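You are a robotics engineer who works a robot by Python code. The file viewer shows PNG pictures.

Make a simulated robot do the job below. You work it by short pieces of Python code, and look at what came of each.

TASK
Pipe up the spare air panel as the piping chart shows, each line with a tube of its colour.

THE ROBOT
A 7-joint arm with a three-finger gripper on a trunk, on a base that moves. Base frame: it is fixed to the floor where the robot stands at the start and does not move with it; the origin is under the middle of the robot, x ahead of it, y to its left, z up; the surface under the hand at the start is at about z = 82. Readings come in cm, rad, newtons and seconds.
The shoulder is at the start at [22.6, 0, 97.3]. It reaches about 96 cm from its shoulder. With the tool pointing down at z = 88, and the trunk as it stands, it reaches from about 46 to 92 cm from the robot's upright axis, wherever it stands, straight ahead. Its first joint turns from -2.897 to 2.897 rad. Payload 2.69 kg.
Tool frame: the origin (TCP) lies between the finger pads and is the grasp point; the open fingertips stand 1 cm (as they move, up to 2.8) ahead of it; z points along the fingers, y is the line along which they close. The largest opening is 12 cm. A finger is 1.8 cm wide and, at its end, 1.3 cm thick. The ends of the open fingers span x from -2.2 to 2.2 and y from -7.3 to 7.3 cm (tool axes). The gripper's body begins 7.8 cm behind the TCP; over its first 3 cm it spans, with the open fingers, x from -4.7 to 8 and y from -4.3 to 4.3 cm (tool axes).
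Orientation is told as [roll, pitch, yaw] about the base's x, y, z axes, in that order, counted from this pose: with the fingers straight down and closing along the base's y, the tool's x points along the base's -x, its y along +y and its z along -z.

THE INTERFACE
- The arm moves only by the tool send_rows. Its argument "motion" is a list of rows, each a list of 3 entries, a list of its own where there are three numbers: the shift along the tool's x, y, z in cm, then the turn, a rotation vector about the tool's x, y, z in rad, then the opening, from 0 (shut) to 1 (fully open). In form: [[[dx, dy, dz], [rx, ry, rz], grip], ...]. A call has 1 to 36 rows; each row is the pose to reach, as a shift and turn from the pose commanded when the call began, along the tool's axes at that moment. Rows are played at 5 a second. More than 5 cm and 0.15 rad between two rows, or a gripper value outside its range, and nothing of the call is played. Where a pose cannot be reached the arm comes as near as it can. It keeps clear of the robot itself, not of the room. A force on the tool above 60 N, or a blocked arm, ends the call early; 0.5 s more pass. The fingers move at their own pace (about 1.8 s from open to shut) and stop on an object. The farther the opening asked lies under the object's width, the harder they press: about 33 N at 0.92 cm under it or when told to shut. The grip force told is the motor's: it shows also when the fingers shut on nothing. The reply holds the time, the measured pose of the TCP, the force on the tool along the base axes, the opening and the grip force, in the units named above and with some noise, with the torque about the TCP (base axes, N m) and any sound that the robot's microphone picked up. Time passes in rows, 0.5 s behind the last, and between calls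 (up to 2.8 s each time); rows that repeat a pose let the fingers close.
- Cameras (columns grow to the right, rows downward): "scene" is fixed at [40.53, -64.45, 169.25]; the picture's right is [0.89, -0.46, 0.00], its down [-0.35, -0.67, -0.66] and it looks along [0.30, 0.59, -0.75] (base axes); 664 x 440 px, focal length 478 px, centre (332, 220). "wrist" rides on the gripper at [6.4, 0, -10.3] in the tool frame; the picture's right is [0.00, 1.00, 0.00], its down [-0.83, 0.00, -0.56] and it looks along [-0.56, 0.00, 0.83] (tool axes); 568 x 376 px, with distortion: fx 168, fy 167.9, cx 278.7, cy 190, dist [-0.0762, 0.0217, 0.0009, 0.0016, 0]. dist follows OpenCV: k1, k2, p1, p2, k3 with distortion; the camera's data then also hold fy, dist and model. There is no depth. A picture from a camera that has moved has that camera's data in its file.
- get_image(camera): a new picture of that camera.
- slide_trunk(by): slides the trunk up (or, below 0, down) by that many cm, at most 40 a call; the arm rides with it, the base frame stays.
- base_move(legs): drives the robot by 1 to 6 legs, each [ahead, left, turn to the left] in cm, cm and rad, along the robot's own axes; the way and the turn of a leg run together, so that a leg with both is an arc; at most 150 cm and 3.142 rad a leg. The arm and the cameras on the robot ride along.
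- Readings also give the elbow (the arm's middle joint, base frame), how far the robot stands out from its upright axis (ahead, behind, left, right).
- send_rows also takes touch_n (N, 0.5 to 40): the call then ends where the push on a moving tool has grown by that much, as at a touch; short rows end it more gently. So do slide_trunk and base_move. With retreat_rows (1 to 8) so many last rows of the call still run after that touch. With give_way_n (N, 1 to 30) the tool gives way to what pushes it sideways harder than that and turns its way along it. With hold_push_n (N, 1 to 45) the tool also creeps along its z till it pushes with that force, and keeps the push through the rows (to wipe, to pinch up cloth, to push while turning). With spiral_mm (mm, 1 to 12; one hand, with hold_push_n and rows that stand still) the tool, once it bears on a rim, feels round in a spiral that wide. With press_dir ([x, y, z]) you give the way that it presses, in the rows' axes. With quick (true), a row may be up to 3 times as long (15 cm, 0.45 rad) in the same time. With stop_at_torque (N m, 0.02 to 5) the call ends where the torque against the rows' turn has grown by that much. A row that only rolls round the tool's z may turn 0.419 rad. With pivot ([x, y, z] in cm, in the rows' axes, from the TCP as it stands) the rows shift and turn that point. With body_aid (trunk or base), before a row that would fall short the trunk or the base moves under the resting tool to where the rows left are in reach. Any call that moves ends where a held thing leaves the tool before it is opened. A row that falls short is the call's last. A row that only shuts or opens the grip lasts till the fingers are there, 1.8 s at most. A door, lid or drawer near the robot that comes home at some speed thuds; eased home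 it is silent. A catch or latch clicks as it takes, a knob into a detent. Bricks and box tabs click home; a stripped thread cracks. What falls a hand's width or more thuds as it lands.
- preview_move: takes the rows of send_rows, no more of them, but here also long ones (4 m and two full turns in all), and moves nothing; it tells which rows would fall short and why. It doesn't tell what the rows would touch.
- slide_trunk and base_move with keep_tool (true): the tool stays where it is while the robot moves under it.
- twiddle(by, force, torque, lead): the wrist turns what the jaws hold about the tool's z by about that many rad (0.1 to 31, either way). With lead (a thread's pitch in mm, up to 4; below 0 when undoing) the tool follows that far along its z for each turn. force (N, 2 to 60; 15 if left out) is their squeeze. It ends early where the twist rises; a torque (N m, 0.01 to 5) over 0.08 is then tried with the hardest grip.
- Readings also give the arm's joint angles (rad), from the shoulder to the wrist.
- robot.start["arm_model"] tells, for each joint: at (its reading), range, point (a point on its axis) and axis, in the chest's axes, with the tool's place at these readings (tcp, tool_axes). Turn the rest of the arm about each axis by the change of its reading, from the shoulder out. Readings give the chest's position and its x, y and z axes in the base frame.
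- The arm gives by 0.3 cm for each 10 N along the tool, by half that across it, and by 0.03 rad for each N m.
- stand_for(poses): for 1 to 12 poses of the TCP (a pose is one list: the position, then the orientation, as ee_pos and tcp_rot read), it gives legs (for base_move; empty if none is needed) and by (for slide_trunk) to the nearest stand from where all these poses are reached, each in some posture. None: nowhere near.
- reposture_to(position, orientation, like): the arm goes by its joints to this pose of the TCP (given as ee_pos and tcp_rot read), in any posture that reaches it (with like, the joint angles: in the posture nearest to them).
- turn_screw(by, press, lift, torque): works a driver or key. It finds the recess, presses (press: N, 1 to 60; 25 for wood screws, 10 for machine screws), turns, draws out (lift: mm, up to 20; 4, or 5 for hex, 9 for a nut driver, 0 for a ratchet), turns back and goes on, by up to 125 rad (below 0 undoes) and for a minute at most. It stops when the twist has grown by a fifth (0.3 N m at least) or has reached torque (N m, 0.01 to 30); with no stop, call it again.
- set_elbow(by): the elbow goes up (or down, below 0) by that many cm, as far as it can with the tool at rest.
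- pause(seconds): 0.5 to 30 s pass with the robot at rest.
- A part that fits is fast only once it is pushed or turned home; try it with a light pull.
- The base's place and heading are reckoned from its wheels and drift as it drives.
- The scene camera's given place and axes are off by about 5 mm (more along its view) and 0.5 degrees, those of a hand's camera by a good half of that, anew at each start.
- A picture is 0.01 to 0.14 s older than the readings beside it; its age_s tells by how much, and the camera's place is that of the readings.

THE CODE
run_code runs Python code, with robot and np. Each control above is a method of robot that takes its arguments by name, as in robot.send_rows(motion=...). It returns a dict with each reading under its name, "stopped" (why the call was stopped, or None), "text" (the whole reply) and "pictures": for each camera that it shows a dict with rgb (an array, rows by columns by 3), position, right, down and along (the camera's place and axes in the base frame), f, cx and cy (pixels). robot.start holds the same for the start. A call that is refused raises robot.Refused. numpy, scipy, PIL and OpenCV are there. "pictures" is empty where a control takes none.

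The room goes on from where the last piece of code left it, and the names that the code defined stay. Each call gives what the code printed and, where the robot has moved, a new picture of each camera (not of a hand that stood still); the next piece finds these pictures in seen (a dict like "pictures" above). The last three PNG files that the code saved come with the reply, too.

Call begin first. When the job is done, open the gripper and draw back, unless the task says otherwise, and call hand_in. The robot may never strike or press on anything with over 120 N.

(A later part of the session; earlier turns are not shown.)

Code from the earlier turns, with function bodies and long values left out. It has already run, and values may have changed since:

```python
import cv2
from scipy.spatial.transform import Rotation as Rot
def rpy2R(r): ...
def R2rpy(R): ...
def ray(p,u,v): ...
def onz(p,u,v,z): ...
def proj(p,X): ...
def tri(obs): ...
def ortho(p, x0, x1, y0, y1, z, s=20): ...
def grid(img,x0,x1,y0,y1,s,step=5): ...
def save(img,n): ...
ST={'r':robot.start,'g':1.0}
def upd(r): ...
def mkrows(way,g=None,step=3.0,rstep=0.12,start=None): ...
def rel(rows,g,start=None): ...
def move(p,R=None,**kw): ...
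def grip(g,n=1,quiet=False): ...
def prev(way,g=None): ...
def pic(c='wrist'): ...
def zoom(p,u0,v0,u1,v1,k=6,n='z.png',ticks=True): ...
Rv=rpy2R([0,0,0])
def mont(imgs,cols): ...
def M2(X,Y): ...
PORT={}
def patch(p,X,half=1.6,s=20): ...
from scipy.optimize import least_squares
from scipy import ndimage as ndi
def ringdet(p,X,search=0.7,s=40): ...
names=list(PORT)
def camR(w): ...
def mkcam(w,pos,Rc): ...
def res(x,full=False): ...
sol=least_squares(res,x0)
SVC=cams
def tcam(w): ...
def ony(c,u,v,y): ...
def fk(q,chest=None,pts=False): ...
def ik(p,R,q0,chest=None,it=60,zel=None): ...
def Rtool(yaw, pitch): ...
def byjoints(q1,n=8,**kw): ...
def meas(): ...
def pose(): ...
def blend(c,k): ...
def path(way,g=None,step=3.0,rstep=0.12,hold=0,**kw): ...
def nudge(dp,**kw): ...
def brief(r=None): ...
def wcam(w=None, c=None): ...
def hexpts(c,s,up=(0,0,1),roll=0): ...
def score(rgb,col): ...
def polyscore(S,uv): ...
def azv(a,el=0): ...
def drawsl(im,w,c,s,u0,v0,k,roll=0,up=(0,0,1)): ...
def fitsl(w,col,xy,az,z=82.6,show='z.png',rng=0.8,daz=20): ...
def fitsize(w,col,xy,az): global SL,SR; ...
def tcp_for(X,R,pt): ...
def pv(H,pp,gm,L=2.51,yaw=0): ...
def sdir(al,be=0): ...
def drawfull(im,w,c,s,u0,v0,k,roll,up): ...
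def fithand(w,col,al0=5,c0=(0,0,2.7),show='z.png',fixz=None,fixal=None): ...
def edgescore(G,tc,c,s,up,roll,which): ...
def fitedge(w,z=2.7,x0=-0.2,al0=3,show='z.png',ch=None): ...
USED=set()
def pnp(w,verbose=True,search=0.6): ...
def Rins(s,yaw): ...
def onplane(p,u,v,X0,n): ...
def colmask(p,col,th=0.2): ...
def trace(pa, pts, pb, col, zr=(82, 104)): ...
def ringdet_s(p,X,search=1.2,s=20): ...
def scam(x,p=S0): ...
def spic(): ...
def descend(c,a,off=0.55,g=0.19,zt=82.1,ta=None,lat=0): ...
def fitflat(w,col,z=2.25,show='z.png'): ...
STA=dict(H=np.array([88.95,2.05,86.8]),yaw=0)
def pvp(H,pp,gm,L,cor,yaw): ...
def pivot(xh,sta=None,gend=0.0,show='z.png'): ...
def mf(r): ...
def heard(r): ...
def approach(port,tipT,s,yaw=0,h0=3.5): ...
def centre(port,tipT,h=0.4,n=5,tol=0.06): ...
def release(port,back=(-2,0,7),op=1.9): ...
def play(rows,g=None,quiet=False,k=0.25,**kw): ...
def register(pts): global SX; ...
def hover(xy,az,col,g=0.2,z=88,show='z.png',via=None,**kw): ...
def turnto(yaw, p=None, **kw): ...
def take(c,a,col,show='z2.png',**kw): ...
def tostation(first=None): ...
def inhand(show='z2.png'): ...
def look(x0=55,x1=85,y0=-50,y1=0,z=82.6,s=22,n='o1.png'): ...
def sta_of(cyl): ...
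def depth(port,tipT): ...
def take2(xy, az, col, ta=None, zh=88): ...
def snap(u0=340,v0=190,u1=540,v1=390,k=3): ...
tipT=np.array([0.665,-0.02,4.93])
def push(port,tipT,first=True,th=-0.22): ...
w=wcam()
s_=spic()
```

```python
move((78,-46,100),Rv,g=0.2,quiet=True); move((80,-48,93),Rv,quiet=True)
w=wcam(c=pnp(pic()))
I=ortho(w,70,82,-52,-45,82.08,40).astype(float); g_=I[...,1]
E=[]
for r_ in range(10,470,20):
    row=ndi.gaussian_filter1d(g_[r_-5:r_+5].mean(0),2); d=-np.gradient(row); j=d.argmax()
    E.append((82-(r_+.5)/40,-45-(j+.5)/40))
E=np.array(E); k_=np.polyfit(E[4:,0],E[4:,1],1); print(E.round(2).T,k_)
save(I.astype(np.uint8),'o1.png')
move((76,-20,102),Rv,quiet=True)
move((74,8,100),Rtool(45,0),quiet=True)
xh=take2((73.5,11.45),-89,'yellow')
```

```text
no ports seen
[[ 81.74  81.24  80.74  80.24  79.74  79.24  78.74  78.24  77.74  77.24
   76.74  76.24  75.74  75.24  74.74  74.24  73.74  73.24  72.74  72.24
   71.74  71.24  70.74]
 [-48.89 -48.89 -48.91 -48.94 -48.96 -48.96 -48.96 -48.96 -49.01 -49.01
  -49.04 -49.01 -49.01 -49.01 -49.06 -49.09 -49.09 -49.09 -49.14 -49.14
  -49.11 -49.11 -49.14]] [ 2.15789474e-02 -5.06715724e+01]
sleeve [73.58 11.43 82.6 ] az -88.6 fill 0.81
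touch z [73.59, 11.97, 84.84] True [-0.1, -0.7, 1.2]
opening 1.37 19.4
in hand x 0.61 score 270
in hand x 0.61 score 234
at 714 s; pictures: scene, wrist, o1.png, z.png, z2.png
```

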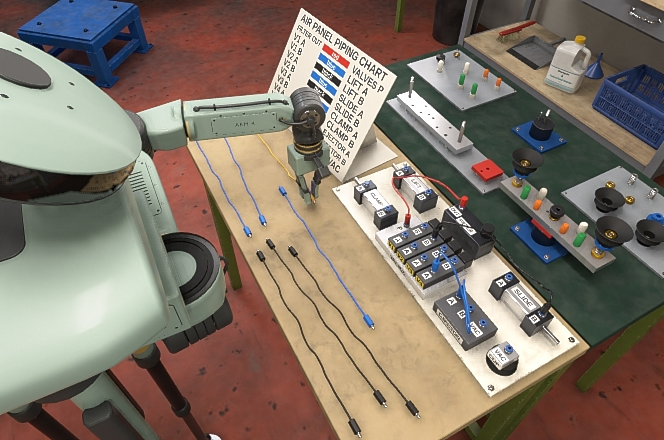

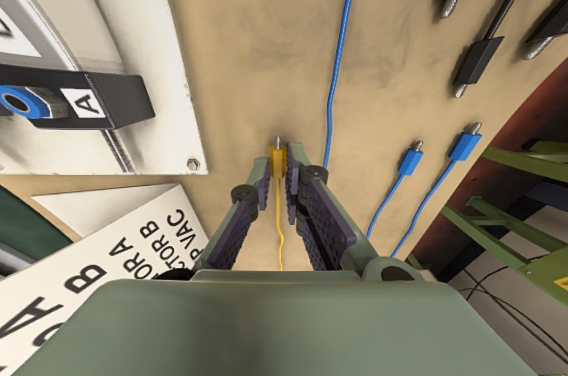

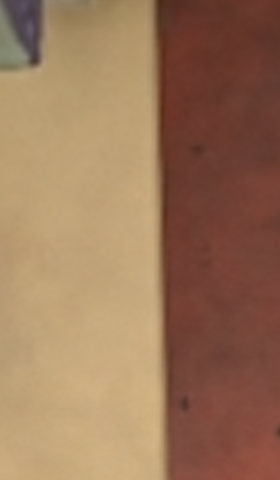

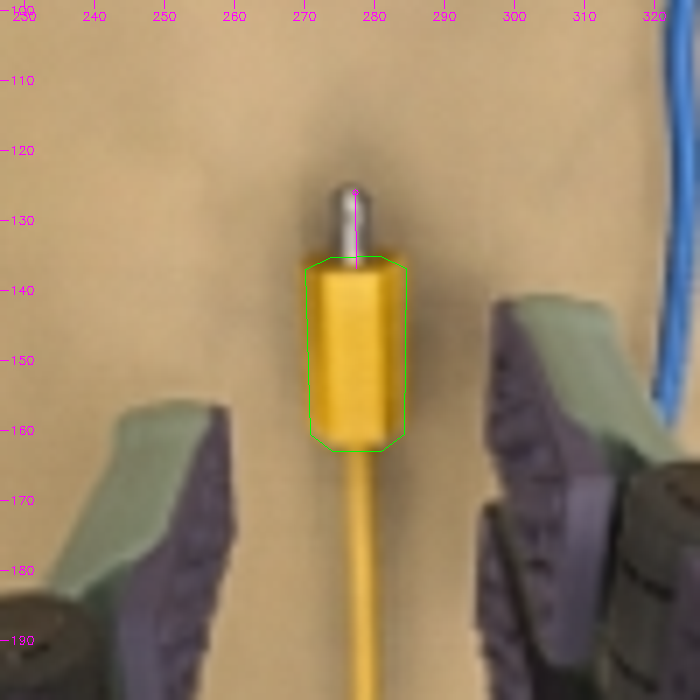

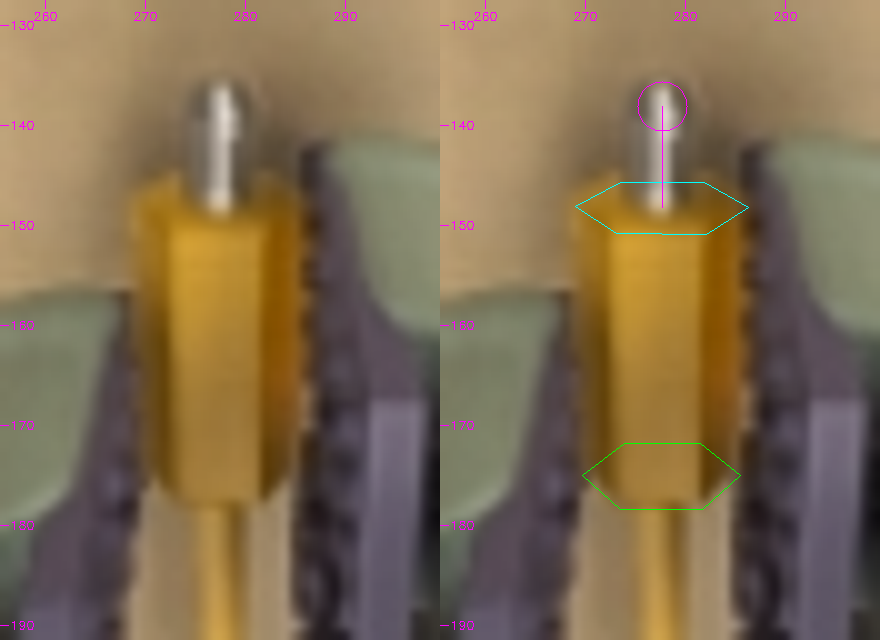

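```python
SR_=dict(H=np.array([75.5,-49.3,82.1]),yaw=-88.8)
r=path([((75,5,92),Rtool(85,0)),((75,-25,93),Rtool(45,0)),((75,-42,96),Rtool(-30,0)),((75.5,-50,96),Rtool(-88.8,20)),((75.5,-51,92),Rtool(-88.8,45))],step=2.5,rstep=0.13,touch_n=6); print(r['elbow'])
def probe(xh,sta):
    f=azv(sta['yaw']); R=Rtool(sta['yaw'],45); hc=np.array([xh+2.0,0,2.25]); Z=np.array([0,0,1.])
    r=move(tcp_for(sta['H']+0.9*f+1.5*Z,R,hc),R,step=1.0,touch_n=5,quiet=True)
    r=move(tcp_for(sta['H']+0.9*f-0.38*Z,R,hc),R,step=0.3,touch_n=4,quiet=True)
    if r['stopped']: return None
    r=nudge(-1.8*f,step=0.08,touch_n=2.8,quiet=2); p,Rm=meas(); X=p+Rm@hc
    print('probe',X.round(2),'d',round((X-sta['H'])@f,2),r['stopped'] is not None,r['ft_force'],r['elbow'])
    return (X-sta['H'])@f
prev([pvp(SR_['H'],45,45,2.55,np.array([0,0,2.25]),-88.8),pvp(SR_['H'],90,45,2.55,np.array([0,0,2.25]),-88.8)])
d=probe(xh,SR_)
zoom(pic(),228,100,328,200,7,'z2.png')
```

```text
t 742.7 pos [75.31, -51.05, 92.08] rot [-0.006, -0.792, -1.546] F [0.0, 0.0, -0.1] T [0.02, 0.01, 0.03] open 1.37 gf 19.6 q [-0.6, 1.3, 1.26, 2.16, -1.54, -1.18, 0.04]
[69.69, -1.47, 94.62]
every row is in reach
probe [ 75.51 -49.27  81.64] d -0.03 True [-0.6, -1.0, 0.9] [66.44, 0.53, 90.33]
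at 751 s; pictures: scene, wrist, z2.png
```

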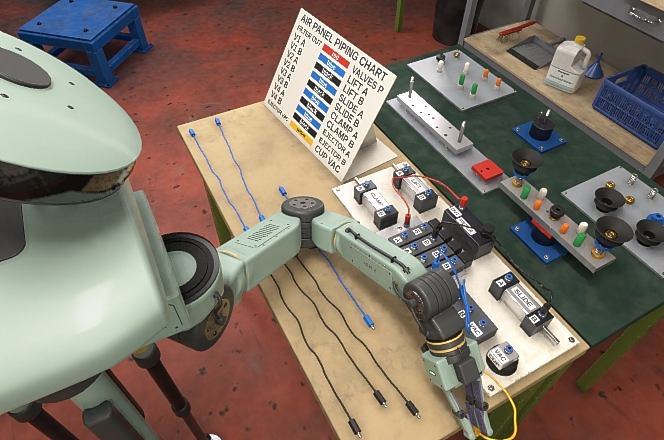

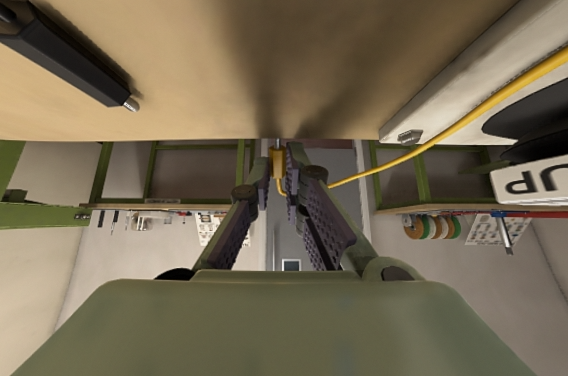

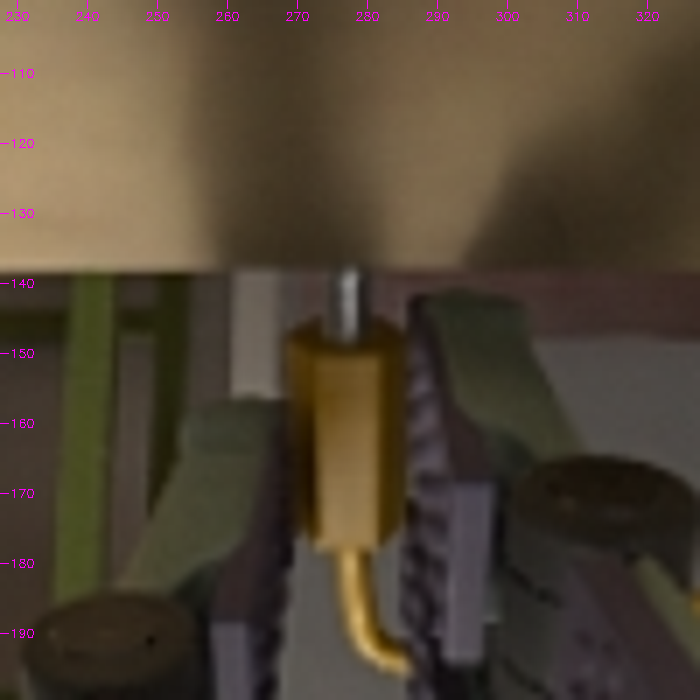

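```python
nudge(0.7*azv(-88.8),step=0.3,quiet=True); nudge((0,0,2.4),quiet=True)
def elbow_up(z=104):
    e=ST['r']['elbow'][2]
    if e<z-2:
        r=upd(robot.set_elbow(by=float(z-e))); ST['c']=blend(ST['c'],0.5); print('elbow',r['elbow'],r['stopped'])
elbow_up(106)
def pivot(xh,sta=None,gend=0.0,show='z.png'):
    sta=sta or STA; yaw=sta['yaw']; f=azv(yaw); Z=np.array([0,0,1.]); H=sta['H']
    cx=(0.9+(xh-1.2))/2-0.12; cor=np.array([cx,0,2.25]); L=xh+2.0-cx
    P_=lambda dx,d,pp,gm,dl=0: pvp(H+dx*f-d*Z,pp,gm,L-dl,cor,yaw)
    if ST['r']['elbow'][0]>46: elbow_up(108)
    r=path([P_(0.7,-2.0,45,45)],step=1.5,touch_n=6,quiet=True)
    if r['stopped']: return False
    if r['elbow'][0]>46 and r['elbow'][2]<98: elbow_up(106)
    r=path([P_(0.7,0.42,45,45)],step=0.3,touch_n=4,quiet=True)
    if r['stopped']: return False
    ims=[zoom(pic(),252,130,304,205,6,None)]
    seq=[[P_(0,0.42,45,45),P_(-0.25,0.42,52,44),P_(-0.25,0.42,60,44,.03),P_(-0.25,0.42,68,44,.06)],
         [P_(-0.25,0.42,76,44,.08),P_(-0.25,0.45,83,44,.1),P_(-0.25,0.5,90,43,.12)],
         [P_(-0.27,0.55,90,g,.12) for g in (35,27,20)],
         [P_(-0.27,0.55,90,g,.12) for g in np.linspace(20,gend,4)[1:]]]
    for way in seq:
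        r=path(way,step=0.15,rstep=0.04,hold=2,k=0,touch_n=20,quiet=True)
        print('  pv',r['ee_pos'],mf(r),r['opening'],r['grasp_force'],'elbow z',r['elbow'][2])
        ims.append(zoom(pic(),252,130,304,205,6,None))
        if r['stopped']: break
    save(np.hstack(ims),show)
    if r['stopped']: return False
    nudge(0.8*f,step=0.3,quiet=True); nudge(1.6*Z,step=0.8,quiet=True)
    return True
ok=pivot(xh,SR_)
if ok:
    grip(0,2,quiet=True); nudge((0,4,2),quiet=True)
    w=wcam(); c,s=fitedge(w,z=2.5,x0=0,al0=0,show='z2.png',ch=2); print(ST['r']['opening'])
    s_=spic(); zoom(s_,330,220,560,440,4,'z3.png')
```

```text
elbow [68.44, 2.12, 104.66] None
elbow [68.73, 1.75, 108.53] None
  pv [75.47, -50.63, 85.31] [  1.36 -11.37  -2.91] 1.37 19.4 elbow z 114.54
  pv [75.43, -51.16, 85.46] [-0.08 -7.18 -1.06] 1.25 16.0 elbow z 114.39
  pv [75.43, -50.25, 85.99] [-0.35 -6.64  1.43] 1.25 14.9 elbow z 113.67
  pv [75.5, -49.2, 86.14] [ 0.56 -4.31 -0.72] 1.25 14.0 elbow z 113.8
hand c [ 0.04 -0.03  2.5 ] al 1.2 tip [ 0.09 -0.03  4.7 ] score 160.1
1.25
at 773 s; pictures: scene, wrist, z.png, z2.png, z3.png
```

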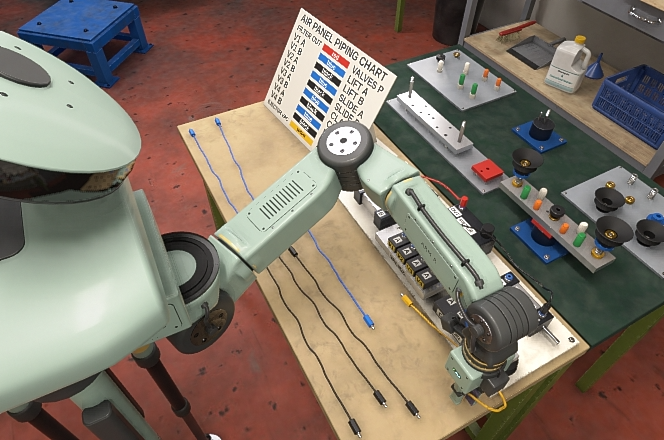

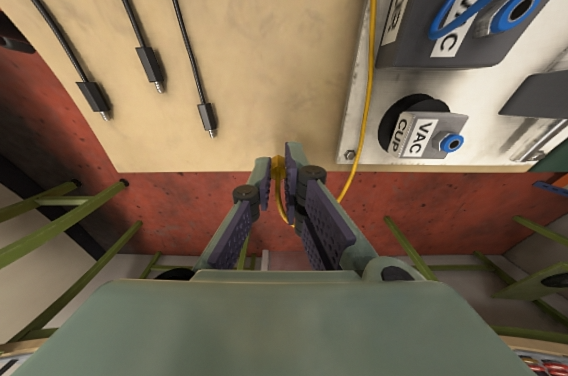

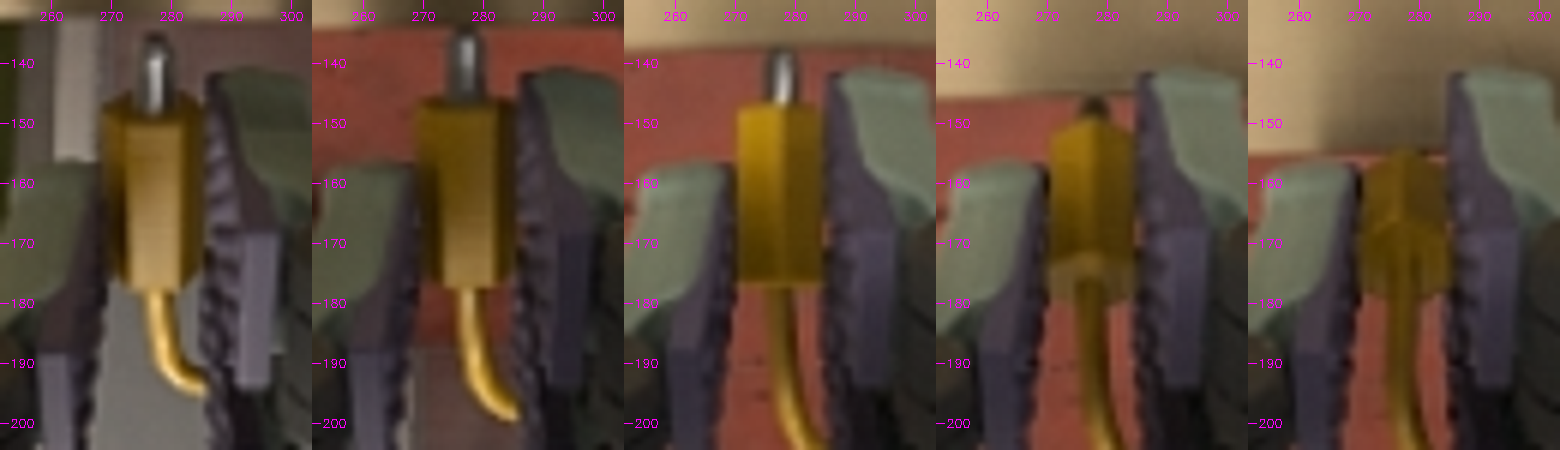

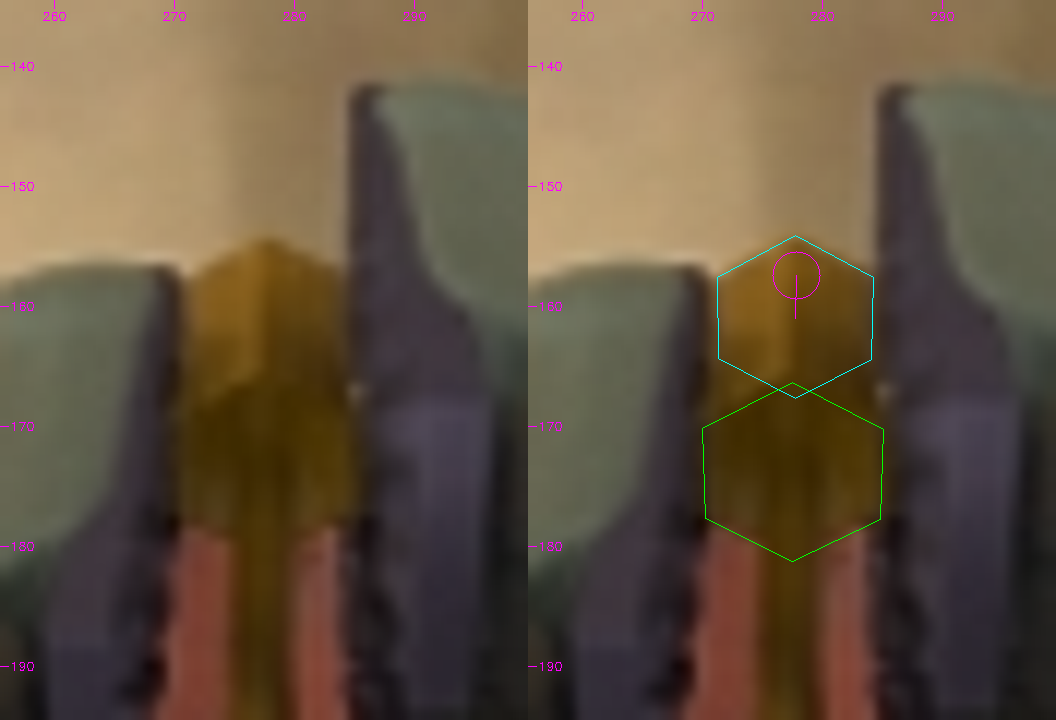

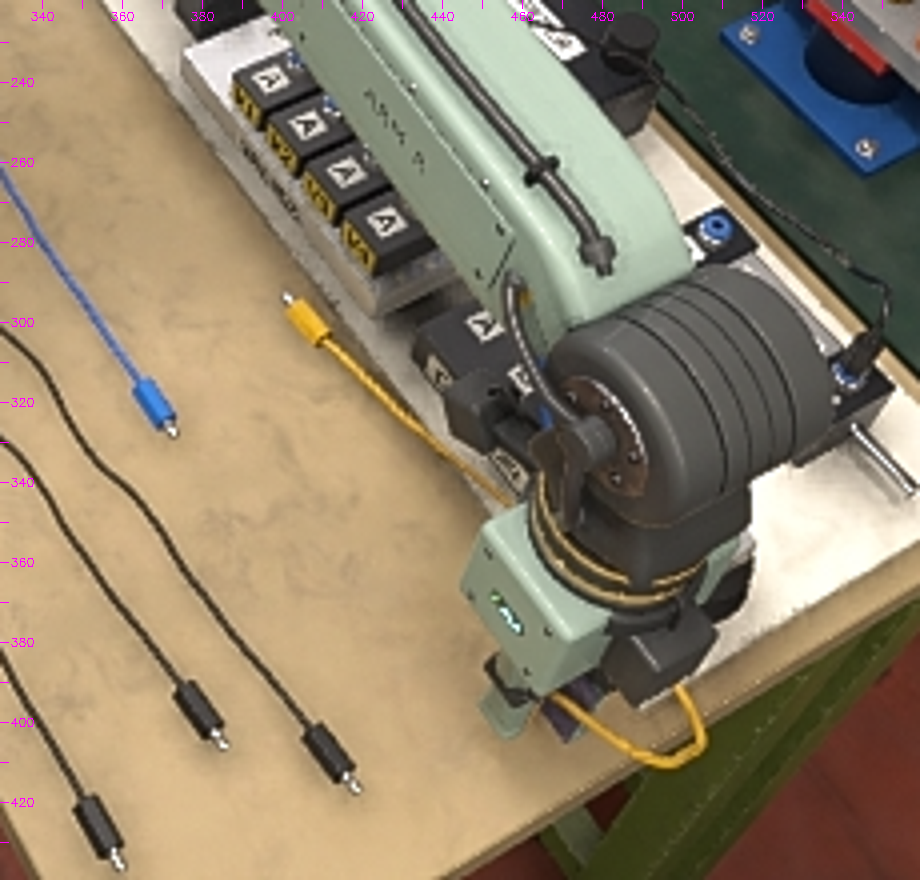

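```python
c,s=fitedge(w,z=2.45,x0=0,al0=0,show=None,ch=2); tipT=c+2.2*s
r=path([((72,-52,92),Rtool(-30,0)),((66,-57,92),Rtool(20,0)),((64,-60,92),Rtool(25,0))],step=2,touch_n=5,quiet=True)
ims=[snap(340,240,540,440)]
r=path([((76,-52,97),Rtool(45,0)),((87,-44,98),Rtool(60,0))],step=2,touch_n=5,quiet=True)
if approach('CUP',tipT,s,yaw=60):
    centre('CUP',tipT)
    zoom(pic(),218,110,338,220,7,'z.png')
    ok=push('CUP',tipT)
ims.append(snap(340,240,540,440)); save(np.hstack(ims),'z3.png')
```

```text
hand c [ 0.07 -0.03  2.45] al 0.9 tip [ 0.1  -0.03  4.65] score 160.1
pnp n 1 dp [-0.08 -0.13 -0.06] dr [-0.0003  0.0002 -0.    ] res 0.01
  tip-port [-0.15 -0.19  0.76]
  tip-port [-0.1  -0.08  0.47]
  tip-port [-0.11 -0.1   0.44]
  tip-port [-0.11 -0.08  0.29]
  tip-port [0.32 0.37 0.63]
  first resistance [ 0.05  0.14 -0.32] [0.4, -0.6, 0.9] []
  push [0.19 0.23 4.45] [ 0.06  0.16 -0.34]
  push [ 0.43 -0.18  8.03] [ 0.06  0.16 -0.35]
  push [ 0.84  0.04 12.42] [ 0.04  0.12 -0.22]
  push [ 0.08 -1.36 13.69] [ 0.04  0.12 -0.22]
  push [-3.87 -3.59  9.95] [ 0.11  0.25 -0.58]
    ['heard: snap']
  push [-4.   -3.83  8.77] [ 0.12  0.32 -0.81]
  push [-3.89 -1.78 11.14] [ 0.18  0.36 -0.98]
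  push [-3.41 -1.1  15.05] [ 0.18  0.36 -0.98]
  pull [-3.99 -2.96 -5.88] [ 0.17  0.36 -0.98]
  snap ['heard: snap'] holds True
at 814 s; pictures: scene, wrist, z.png, z3.png
```

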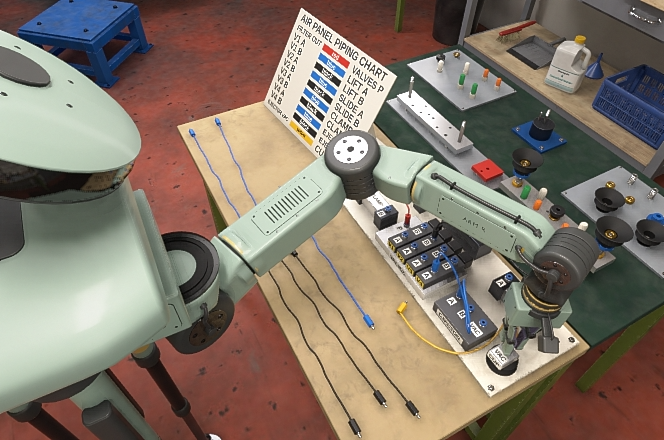

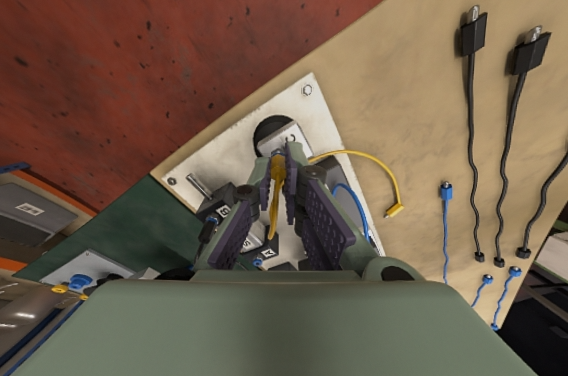

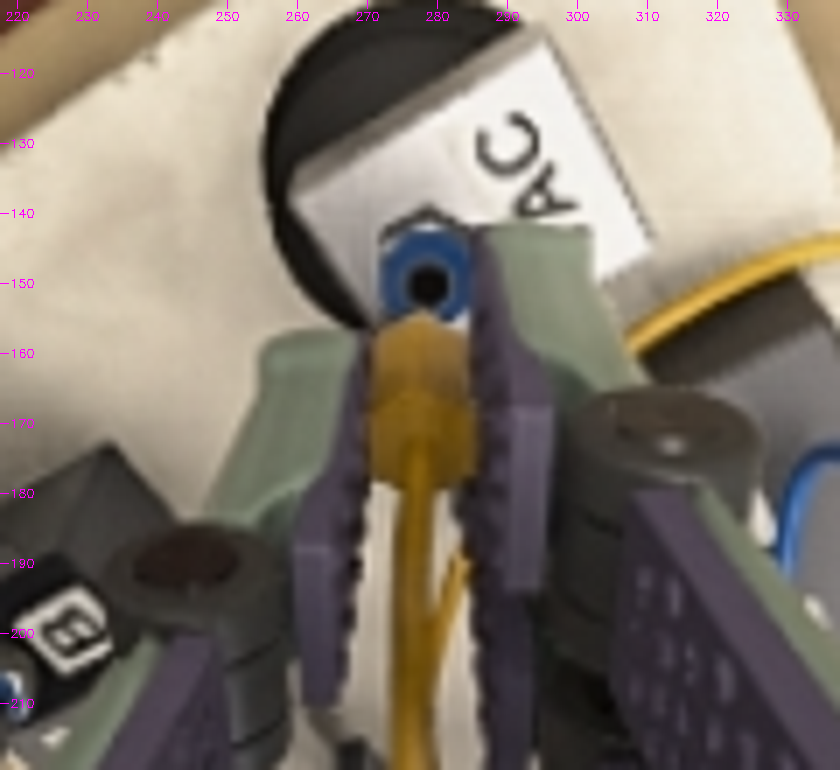

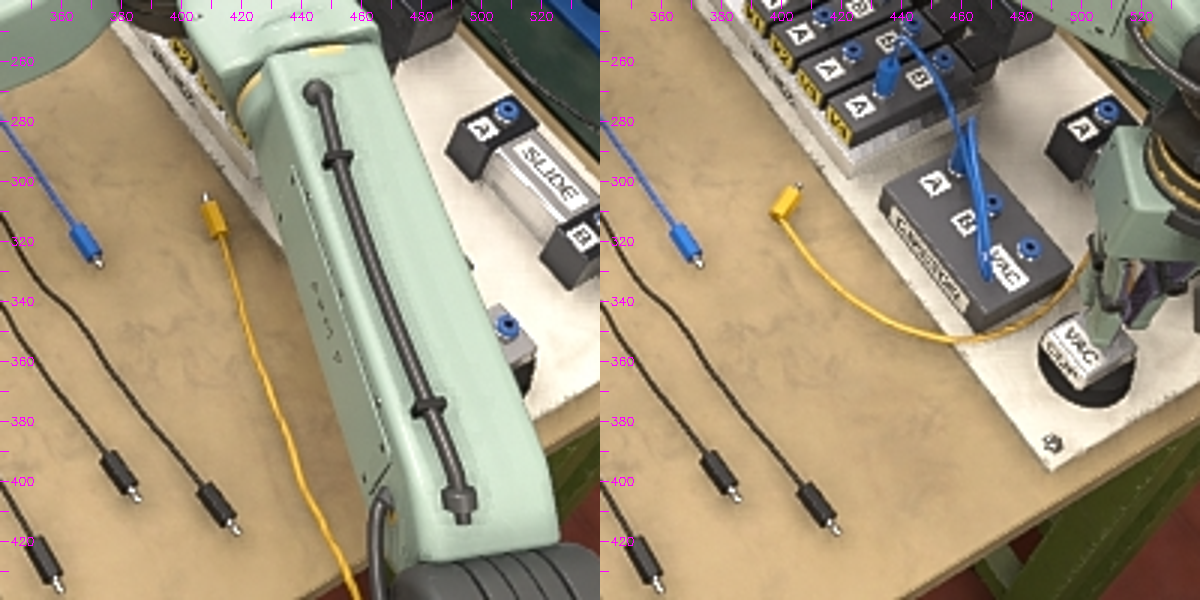

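```python
release('CUP',back=(0,-1,7))
# label landmarks from the survey pictures (survey frame), then carried into today's frame
P_old=sol.x[:60].reshape(20,3)
def gray(I): return cv2.cvtColor(I,cv2.COLOR_RGB2GRAY).astype(np.float32)
def lpatch(p,X,half,s=20): return gray(patch(p,X,half,s))
def match(p,X,T,search=0.6,s=20):
    h=T.shape[0]/2/s; uv=proj(p,X+np.array([[0,0,0],[h,h,0],[-h,-h,0],[h,-h,0],[-h,h,0]]))
    if (uv[:,0]<3).any() or (uv[:,0]>565).any() or (uv[:,1]<3).any() or (uv[:,1]>268).any(): return None
    d=X-p['position']; d/=np.linalg.norm(d)
    if d@p['along']<0.5 or -d[2]<0.5: return None
    n=int(round(search*s)); I=lpatch(p,X,h+n/s+1e-6,s)
    C=cv2.matchTemplate(I,T,cv2.TM_CCOEFF_NORMED); i,j=np.unravel_index(C.argmax(),C.shape)
    if i in(0,C.shape[0]-1) or j in(0,C.shape[1]-1): return None
    di=0.5*(C[i-1,j]-C[i+1,j])/(C[i-1,j]-2*C[i,j]+C[i+1,j]); dj=0.5*(C[i,j-1]-C[i,j+1])/(C[i,j-1]-2*C[i,j]+C[i,j+1])
    return proj(p,X+np.array([-(i+di-n)/s,-(j+dj-n)/s,0]))[0],C[i,j]
cand={k:P_old[i]+[-1.85,-0.04,-1.22] for i,k in enumerate(names)}
for cy in ('CLAMP','LIFT','SLIDE'):
    m=(P_old[names.index(cy+' A')]+P_old[names.index(cy+' B')])/2; cand[cy+' l']=m+[0,1.2,-1.65]; cand[cy+' r']=m+[0,-1.2,-1.65]
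LM={};tiles=[]
for k,X in cand.items():
    best=None
    for ref in sorted(range(len(SVC)),key=lambda i:np.linalg.norm(SVC[i]['position'][:2]+[4,0]-X[:2]))[:3]:
        if match(SVC[ref],X,np.random.rand(44,44).astype(np.float32),0.3) is None and not(10<proj(SVC[ref],X)[0][1]<200): continue
        Y=X.copy()
        for it in range(3):
            T=lpatch(SVC[ref],Y,1.0+1e-6); ob=[(SVC[ref],*proj(SVC[ref],Y)[0])]
            for i,cm in enumerate(SVC):
                m=match(cm,Y,T) if i!=ref else None
                if m is not None and m[1]>0.75: ob.append((cm,*m[0]))
            if len(ob)<2: break
            Y,e=tri(ob)
        if len(ob)>=2 and np.abs(e).max()<0.5 and (best is None or len(ob)>best[2]): best=(Y,lpatch(SVC[ref],Y,1.0+1e-6),len(ob),np.abs(e).max())
    if best: LM[k]=[best[0],best[1]]; tiles.append(cv2.resize(best[1],(100,100)).astype(np.uint8)); print(k,best[0].round(2),best[2],best[3])
Pn=np.array([PORT[k] for k in names]); Rz,_=Rot.align_vectors(Pn-Pn.mean(0),P_old-P_old.mean(0))
for k in LM: LM[k][0]=Rz.apply(LM[k][0]-P_old.mean(0))+Pn.mean(0)
save(mont([np.dstack([t]*3) for t in tiles],9),'z.png')
```

```text
CLAMP A [84.68  6.77 87.31] 5 0.3
CLAMP B [84.95 -2.74 87.31] 5 0.3
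LIFT A [96.13  7.04 87.31] 5 0.2
LIFT B [96.4  -2.44 87.3 ] 8 0.3
FILTER OUT [ 99.83 -10.8   88.61] 8 0.2
P [87.5  -7.21 85.3 ] 6 0.2
V1 A [ 83.99 -11.4   87.6 ] 7 0.1
V2 A [ 84.1  -14.98  87.59] 7 0.1
V3 A [ 84.2  -18.57  87.59] 8 0.2
V4 A [ 84.3  -22.22  87.58] 7 0.2
V1 B [ 89.23 -11.25  87.6 ] 8 0.2
V2 B [ 89.3  -14.87  87.59] 10 0.2
V3 B [ 89.39 -18.49  87.59] 10 0.1
V4 B [ 89.51 -22.08  87.59] 9 0.1
EJ A [ 86.07 -28.95  86.07] 7 0.1
EJ B [ 86.17 -32.4   86.07] 7 0.2
EJ VAC [ 86.24 -36.19  86.06] 6 0.1
CUP [ 86.41 -42.97  87.27] 5 0.1
SLIDE A [ 97.15 -30.52  87.28] 9 0.2
SLIDE B [ 97.39 -39.98  87.28] 7 0.1
CLAMP l [86.61  3.24 86.92] 5 0.2
CLAMP r [86.61  0.85 86.91] 5 0.2
LIFT l [98.04  3.5  86.95] 5 0.2
LIFT r [98.16  1.11 86.9 ] 5 0.4
SLIDE l [ 99.03 -34.06  86.9 ] 6 0.1
SLIDE r [ 99.07 -36.38  86.87] 4 0.2
at 820 s; pictures: scene, wrist, z.png
```

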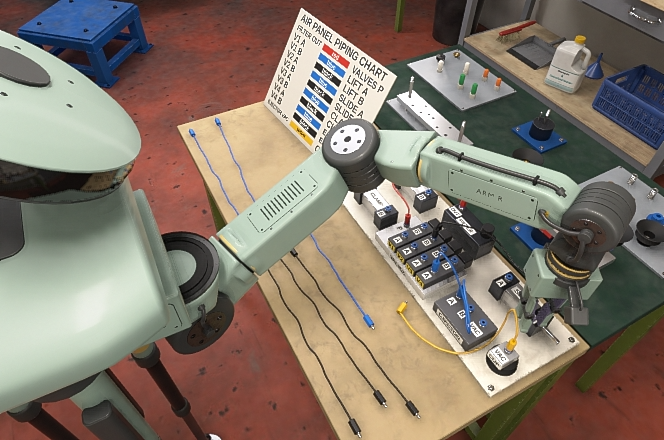

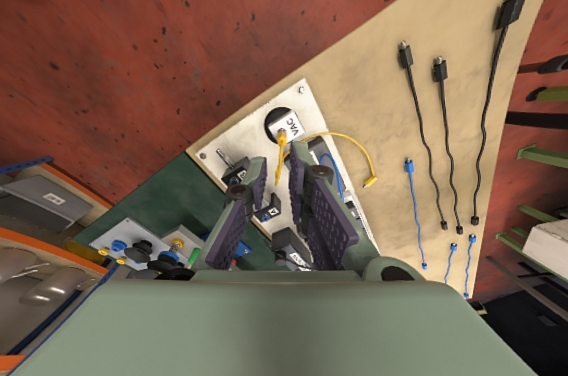

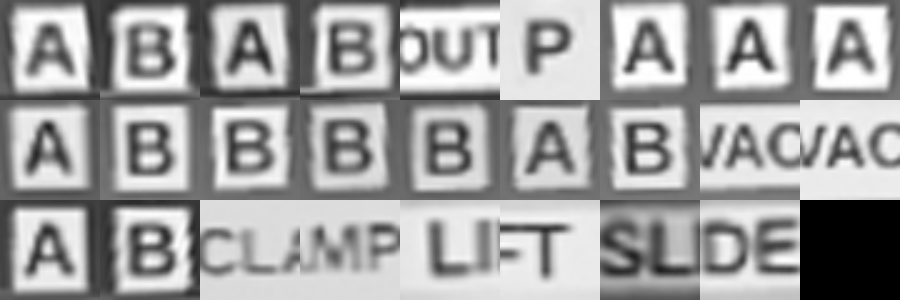

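```python
def pnp(w,verbose=True,search=0.6):
    c=blend(ST['c'],0.6); cam=wcam(w,c)
    for it in range(2):
        ob=[]
        for k,X in PORT.items():
            if k in USED: continue
            d=ringdet(cam,X,search if it==0 else 0.3)
            if d is not None and d[2]>0.55 and d[1]>33 and not (262<d[0][0]<306 and d[0][1]>147): ob.append((X,d[0]))
        nr=len(ob)
        for k,(X,T) in LM.items():
            m=match(cam,X,T,search if it==0 else 0.3)
            if m is not None and m[1]>0.8: ob.append((X,m[0]))
        if not ob: print('no landmarks seen'); return c
        Xs=np.array([o[0] for o in ob]); UV=np.array([o[1] for o in ob])
        def mk(x): return c[0]+x[:3],Rot.from_rotvec(x[3:]).as_matrix()@c[1]
        def rs(x): return np.concatenate([((proj(wcam(w,mk(x)),Xs)-UV)/0.2).ravel(),x[:3]/0.2,x[3:]/0.005])
        o=least_squares(rs,np.zeros(6),loss='soft_l1'); cam=wcam(w,mk(o.x))
    if verbose: print('pnp rings',nr,'labels',len(ob)-nr,'dp',o.x[:3].round(2),'dr',o.x[3:].round(4),'res',(np.abs(o.fun[:-6])*0.2).max().round(2))
    return mk(o.x)
def centre(port,tipT,h=0.45,n=8,tol=0.09):
    for i in range(n):
        w=pic(); p,R1=pnp(w,i==0); e=p+R1@tipT-PORT[port]; print('  tip-port',e.round(2))
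        if np.hypot(*e[:2])<tol and abs(e[2]-h)<0.3: return True
        if i<n-1: nudge((np.array([0,0,h])-e)*[0.6,0.6,0.8],quiet=True,step=0.5)
    return np.hypot(*e[:2])<0.15
turnto(0,(80,-30,103),g=0.5)
move((78,-27,97),Rv,quiet=True)
pnp(pic()); w=look(62,92,-50,-10,s=26)
```

```text
pnp rings 0 labels 6 dp [ 0.1   0.06 -0.09] dr [-0.0015 -0.0005 -0.0021] res 0.11
at 823 s; pictures: scene, wrist, o1.png
```

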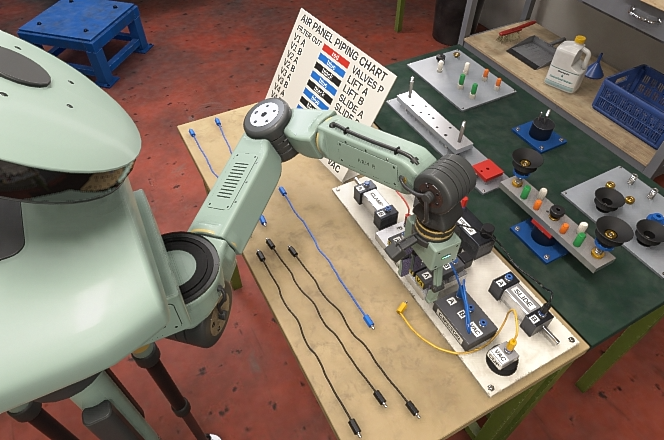

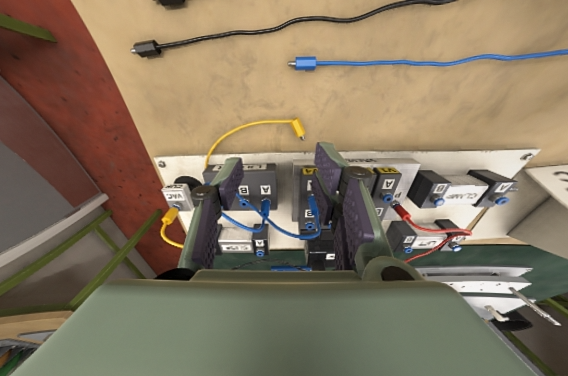

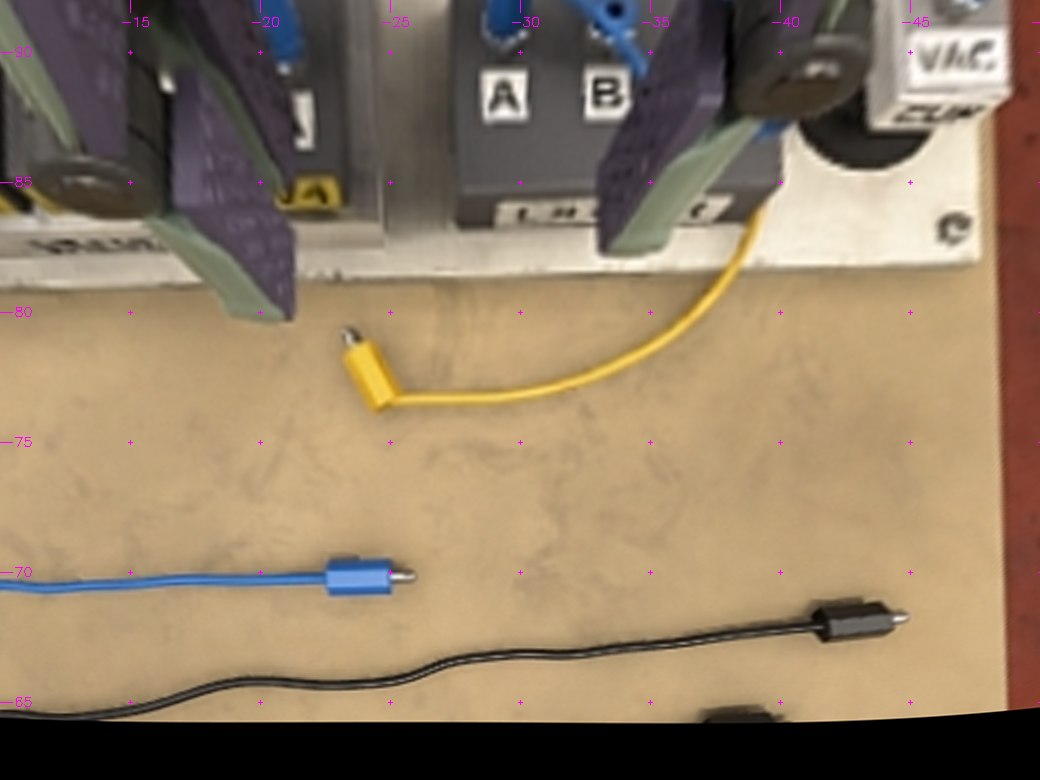

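```python
xh=take2((77.6,-24.3),27,'yellow',ta=50); brief()
```

```text
sleeve [ 77.52 -24.35  82.6 ] az 31.1 fill 0.46
touch z [77.29, -24.56, 84.87] True [-0.4, -0.2, -0.3]
opening 1.4 20.9
in hand x 0.47 score 173
in hand x 0.51 score 213
t 835.0 pos [77.31, -24.48, 87.11] rot [-0.001, -0.001, -2.268] F [-0.2, -0.1, -0.2] T [-0.02, 0.01, 0.02] open 1.4 gf 21.5 q [-0.95, 1.68, 1.42, 2.17, -1.74, -1.63, 1.03]
at 835 s; pictures: scene, wrist, z.png, z2.png
```

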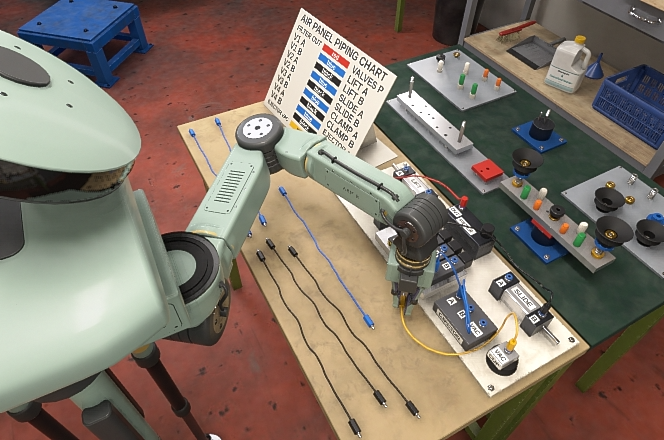

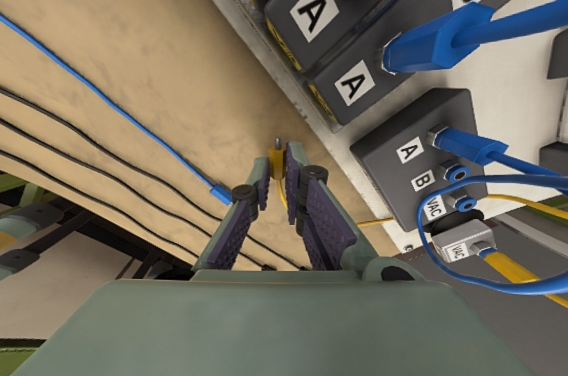

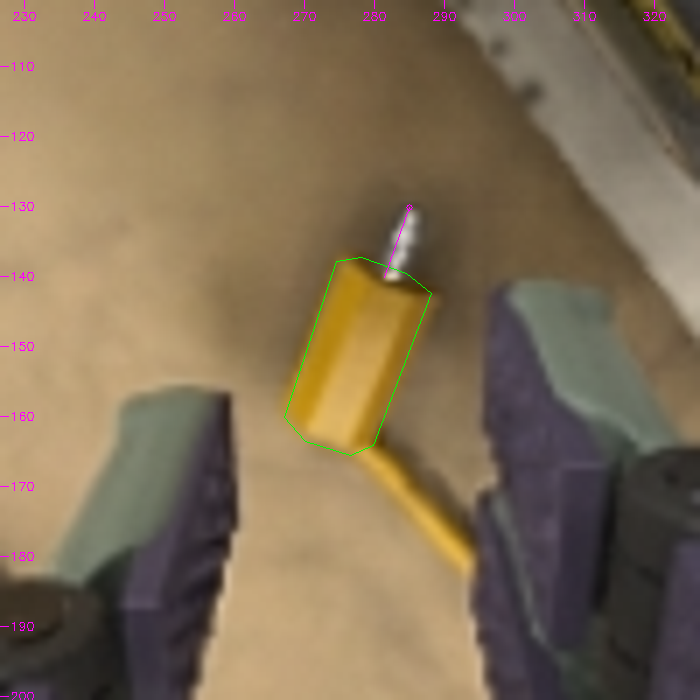

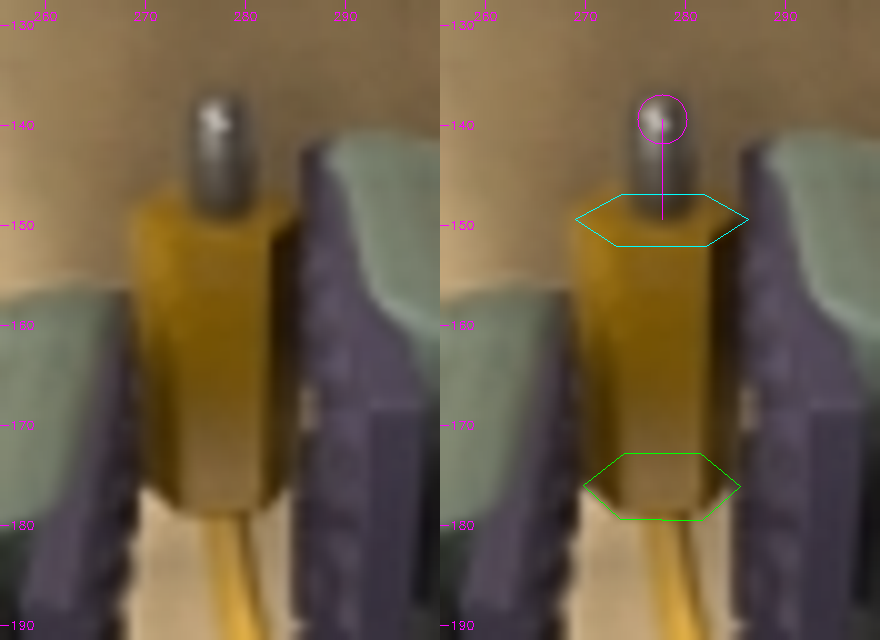

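```python
r=path([((74,-27,96),Rtool(-110,0)),((70,-45,99),Rtool(-90,0)),((74,-66,97),Rtool(-90,10))],step=2.5,touch_n=5,quiet=True); print(r['elbow'])
ims=[snap(380,240,600,440)]
elbow_up(112)
r=path([((75.5,-53,94),Rtool(-88.8,45))],step=2,touch_n=5,quiet=True); print(r['elbow'])
ims.append(snap(380,240,600,440)); save(np.hstack(ims),'z3.png')
```

```text
[72.26, -25.56, 114.49]
[70.36, -1.42, 102.58]
at 861 s; pictures: scene, wrist, z3.png
```

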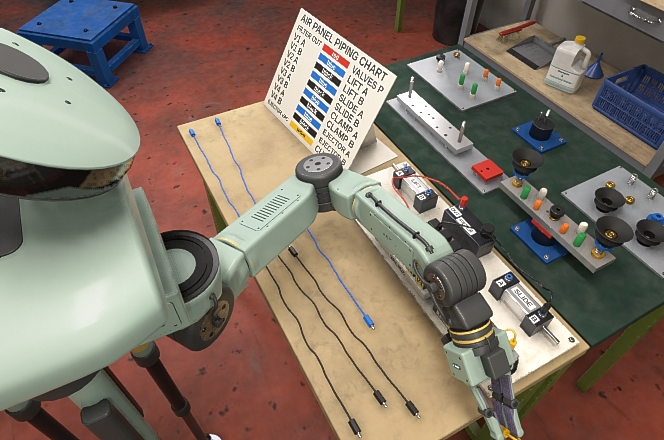

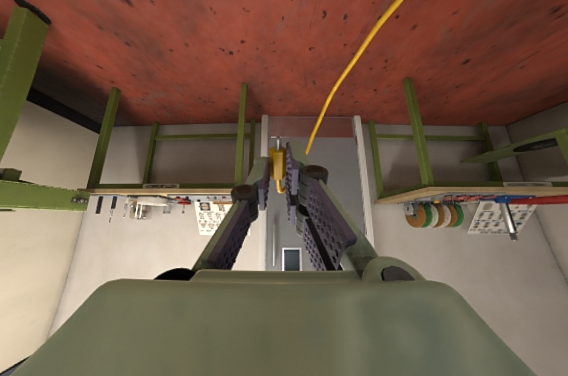

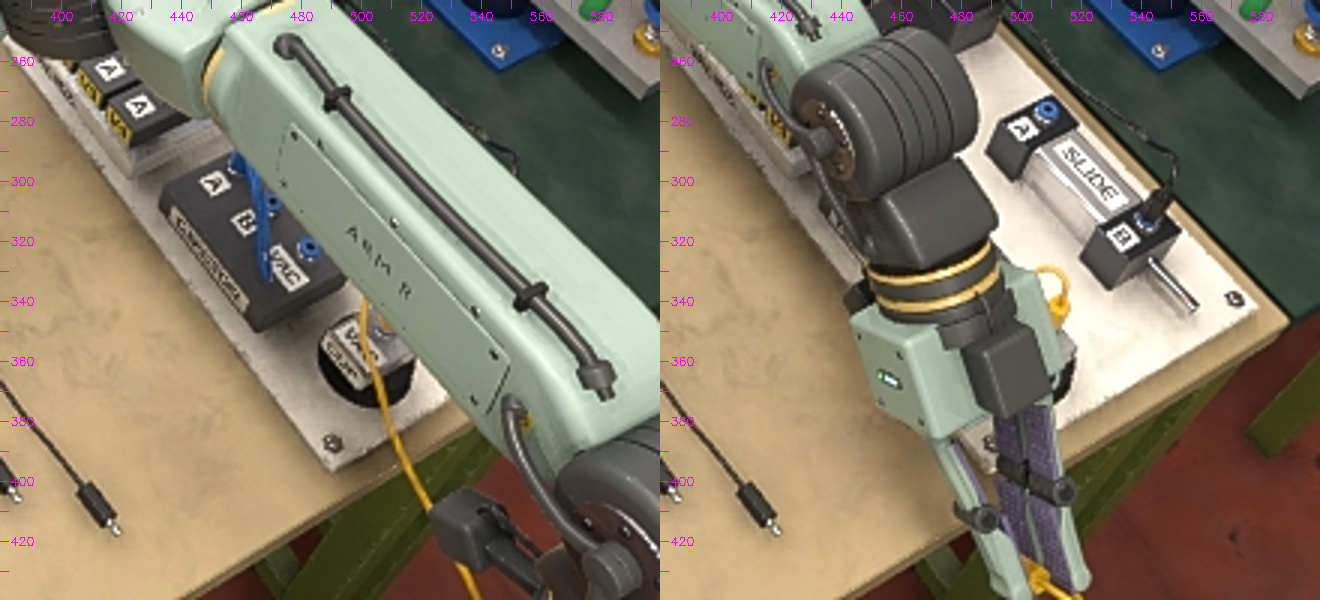

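```python
def prepivot(xh,sta=None):
    sta=sta or STA; yaw=sta['yaw']; f=azv(yaw); Z=np.array([0,0,1.]); H=sta['H']
    cx=(0.9+(xh-1.2))/2-0.12; cor=np.array([cx,0,2.25]); L=xh+2.0-cx
    if ST['r']['elbow'][0]>46: elbow_up(108)
    r=path([pvp(H+0.7*f+2*Z,45,45,L,cor,yaw)],step=1.5,touch_n=6,quiet=True); print(r['elbow'])
    return not r['stopped']
prepivot(xh,SR_)
s_=spic(); zoom(s_,380,240,600,440,4,'z3.png')
```

```text
elbow [69.81, -0.49, 107.6] None
[68.17, 2.16, 104.3]
at 865 s; pictures: scene, wrist, z3.png
```

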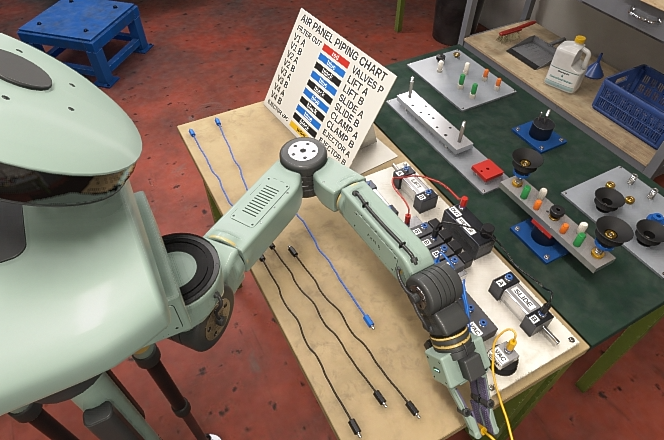

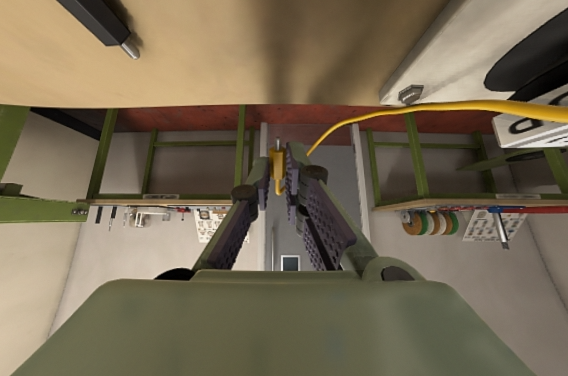

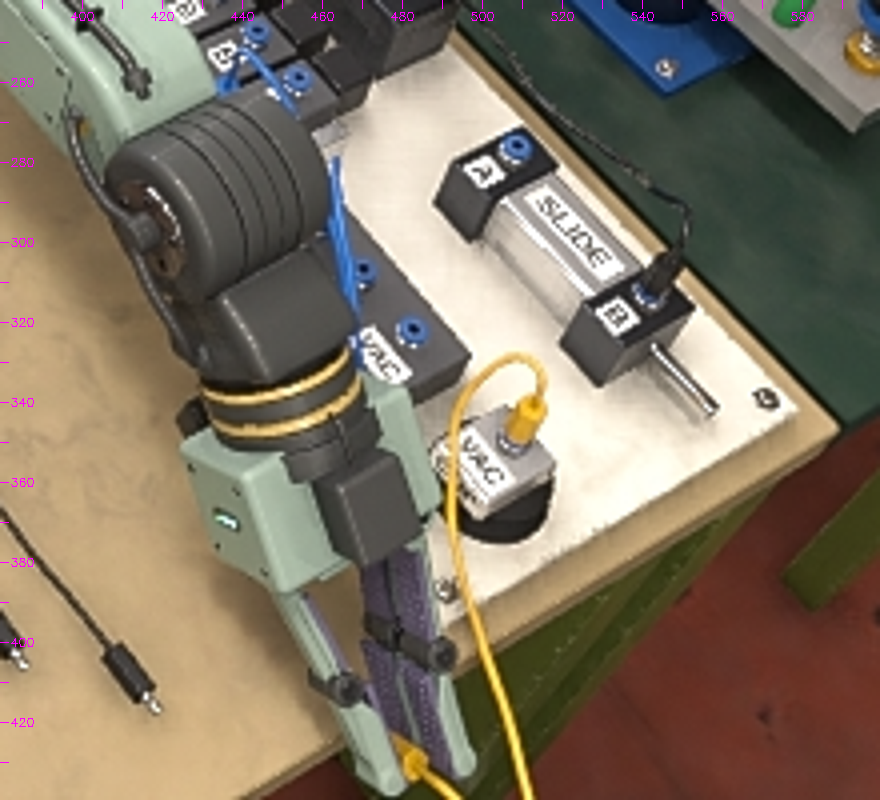

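```python
ok=pivot(xh,SR_)
if ok:
    grip(0,2,quiet=True); nudge((0,4,2),quiet=True)
    w=wcam(); c,s=fitedge(w,z=2.4,x0=0,al0=0,show='z2.png',ch=2); print(ST['r']['opening']); tipT=c+2.2*s
    r=path([((77,-46,100),Rtool(-100,0)),((84,-39,102),Rtool(-125,0)),((90,-36.2,100),Rtool(-135,0))],step=2,touch_n=5,quiet=True)
    s_=spic(); zoom(s_,400,240,600,440,5,'z3.png')
```

```text
elbow [68.17, 1.81, 107.73] None
  pv [75.56, -50.13, 85.47] [-0.42 -6.2  -1.62] 1.24 17.3 elbow z 114.75
  pv [75.64, -50.78, 85.55] [-0.27  0.5  -0.12] 1.24 17.5 elbow z 114.72
  pv [75.61, -49.81, 85.96] [-0.62 -0.01 -0.14] 1.24 17.1 elbow z 115.25
  pv [75.46, -49.16, 86.06] [0.41 0.13 0.25] 1.24 17.6 elbow z 113.93
hand c [ 0.52 -0.09  2.4 ] al 28.8 tip [ 1.58 -0.09  4.33] score 146.7
1.24
at 895 s; pictures: scene, wrist, z.png, z2.png, z3.png
```

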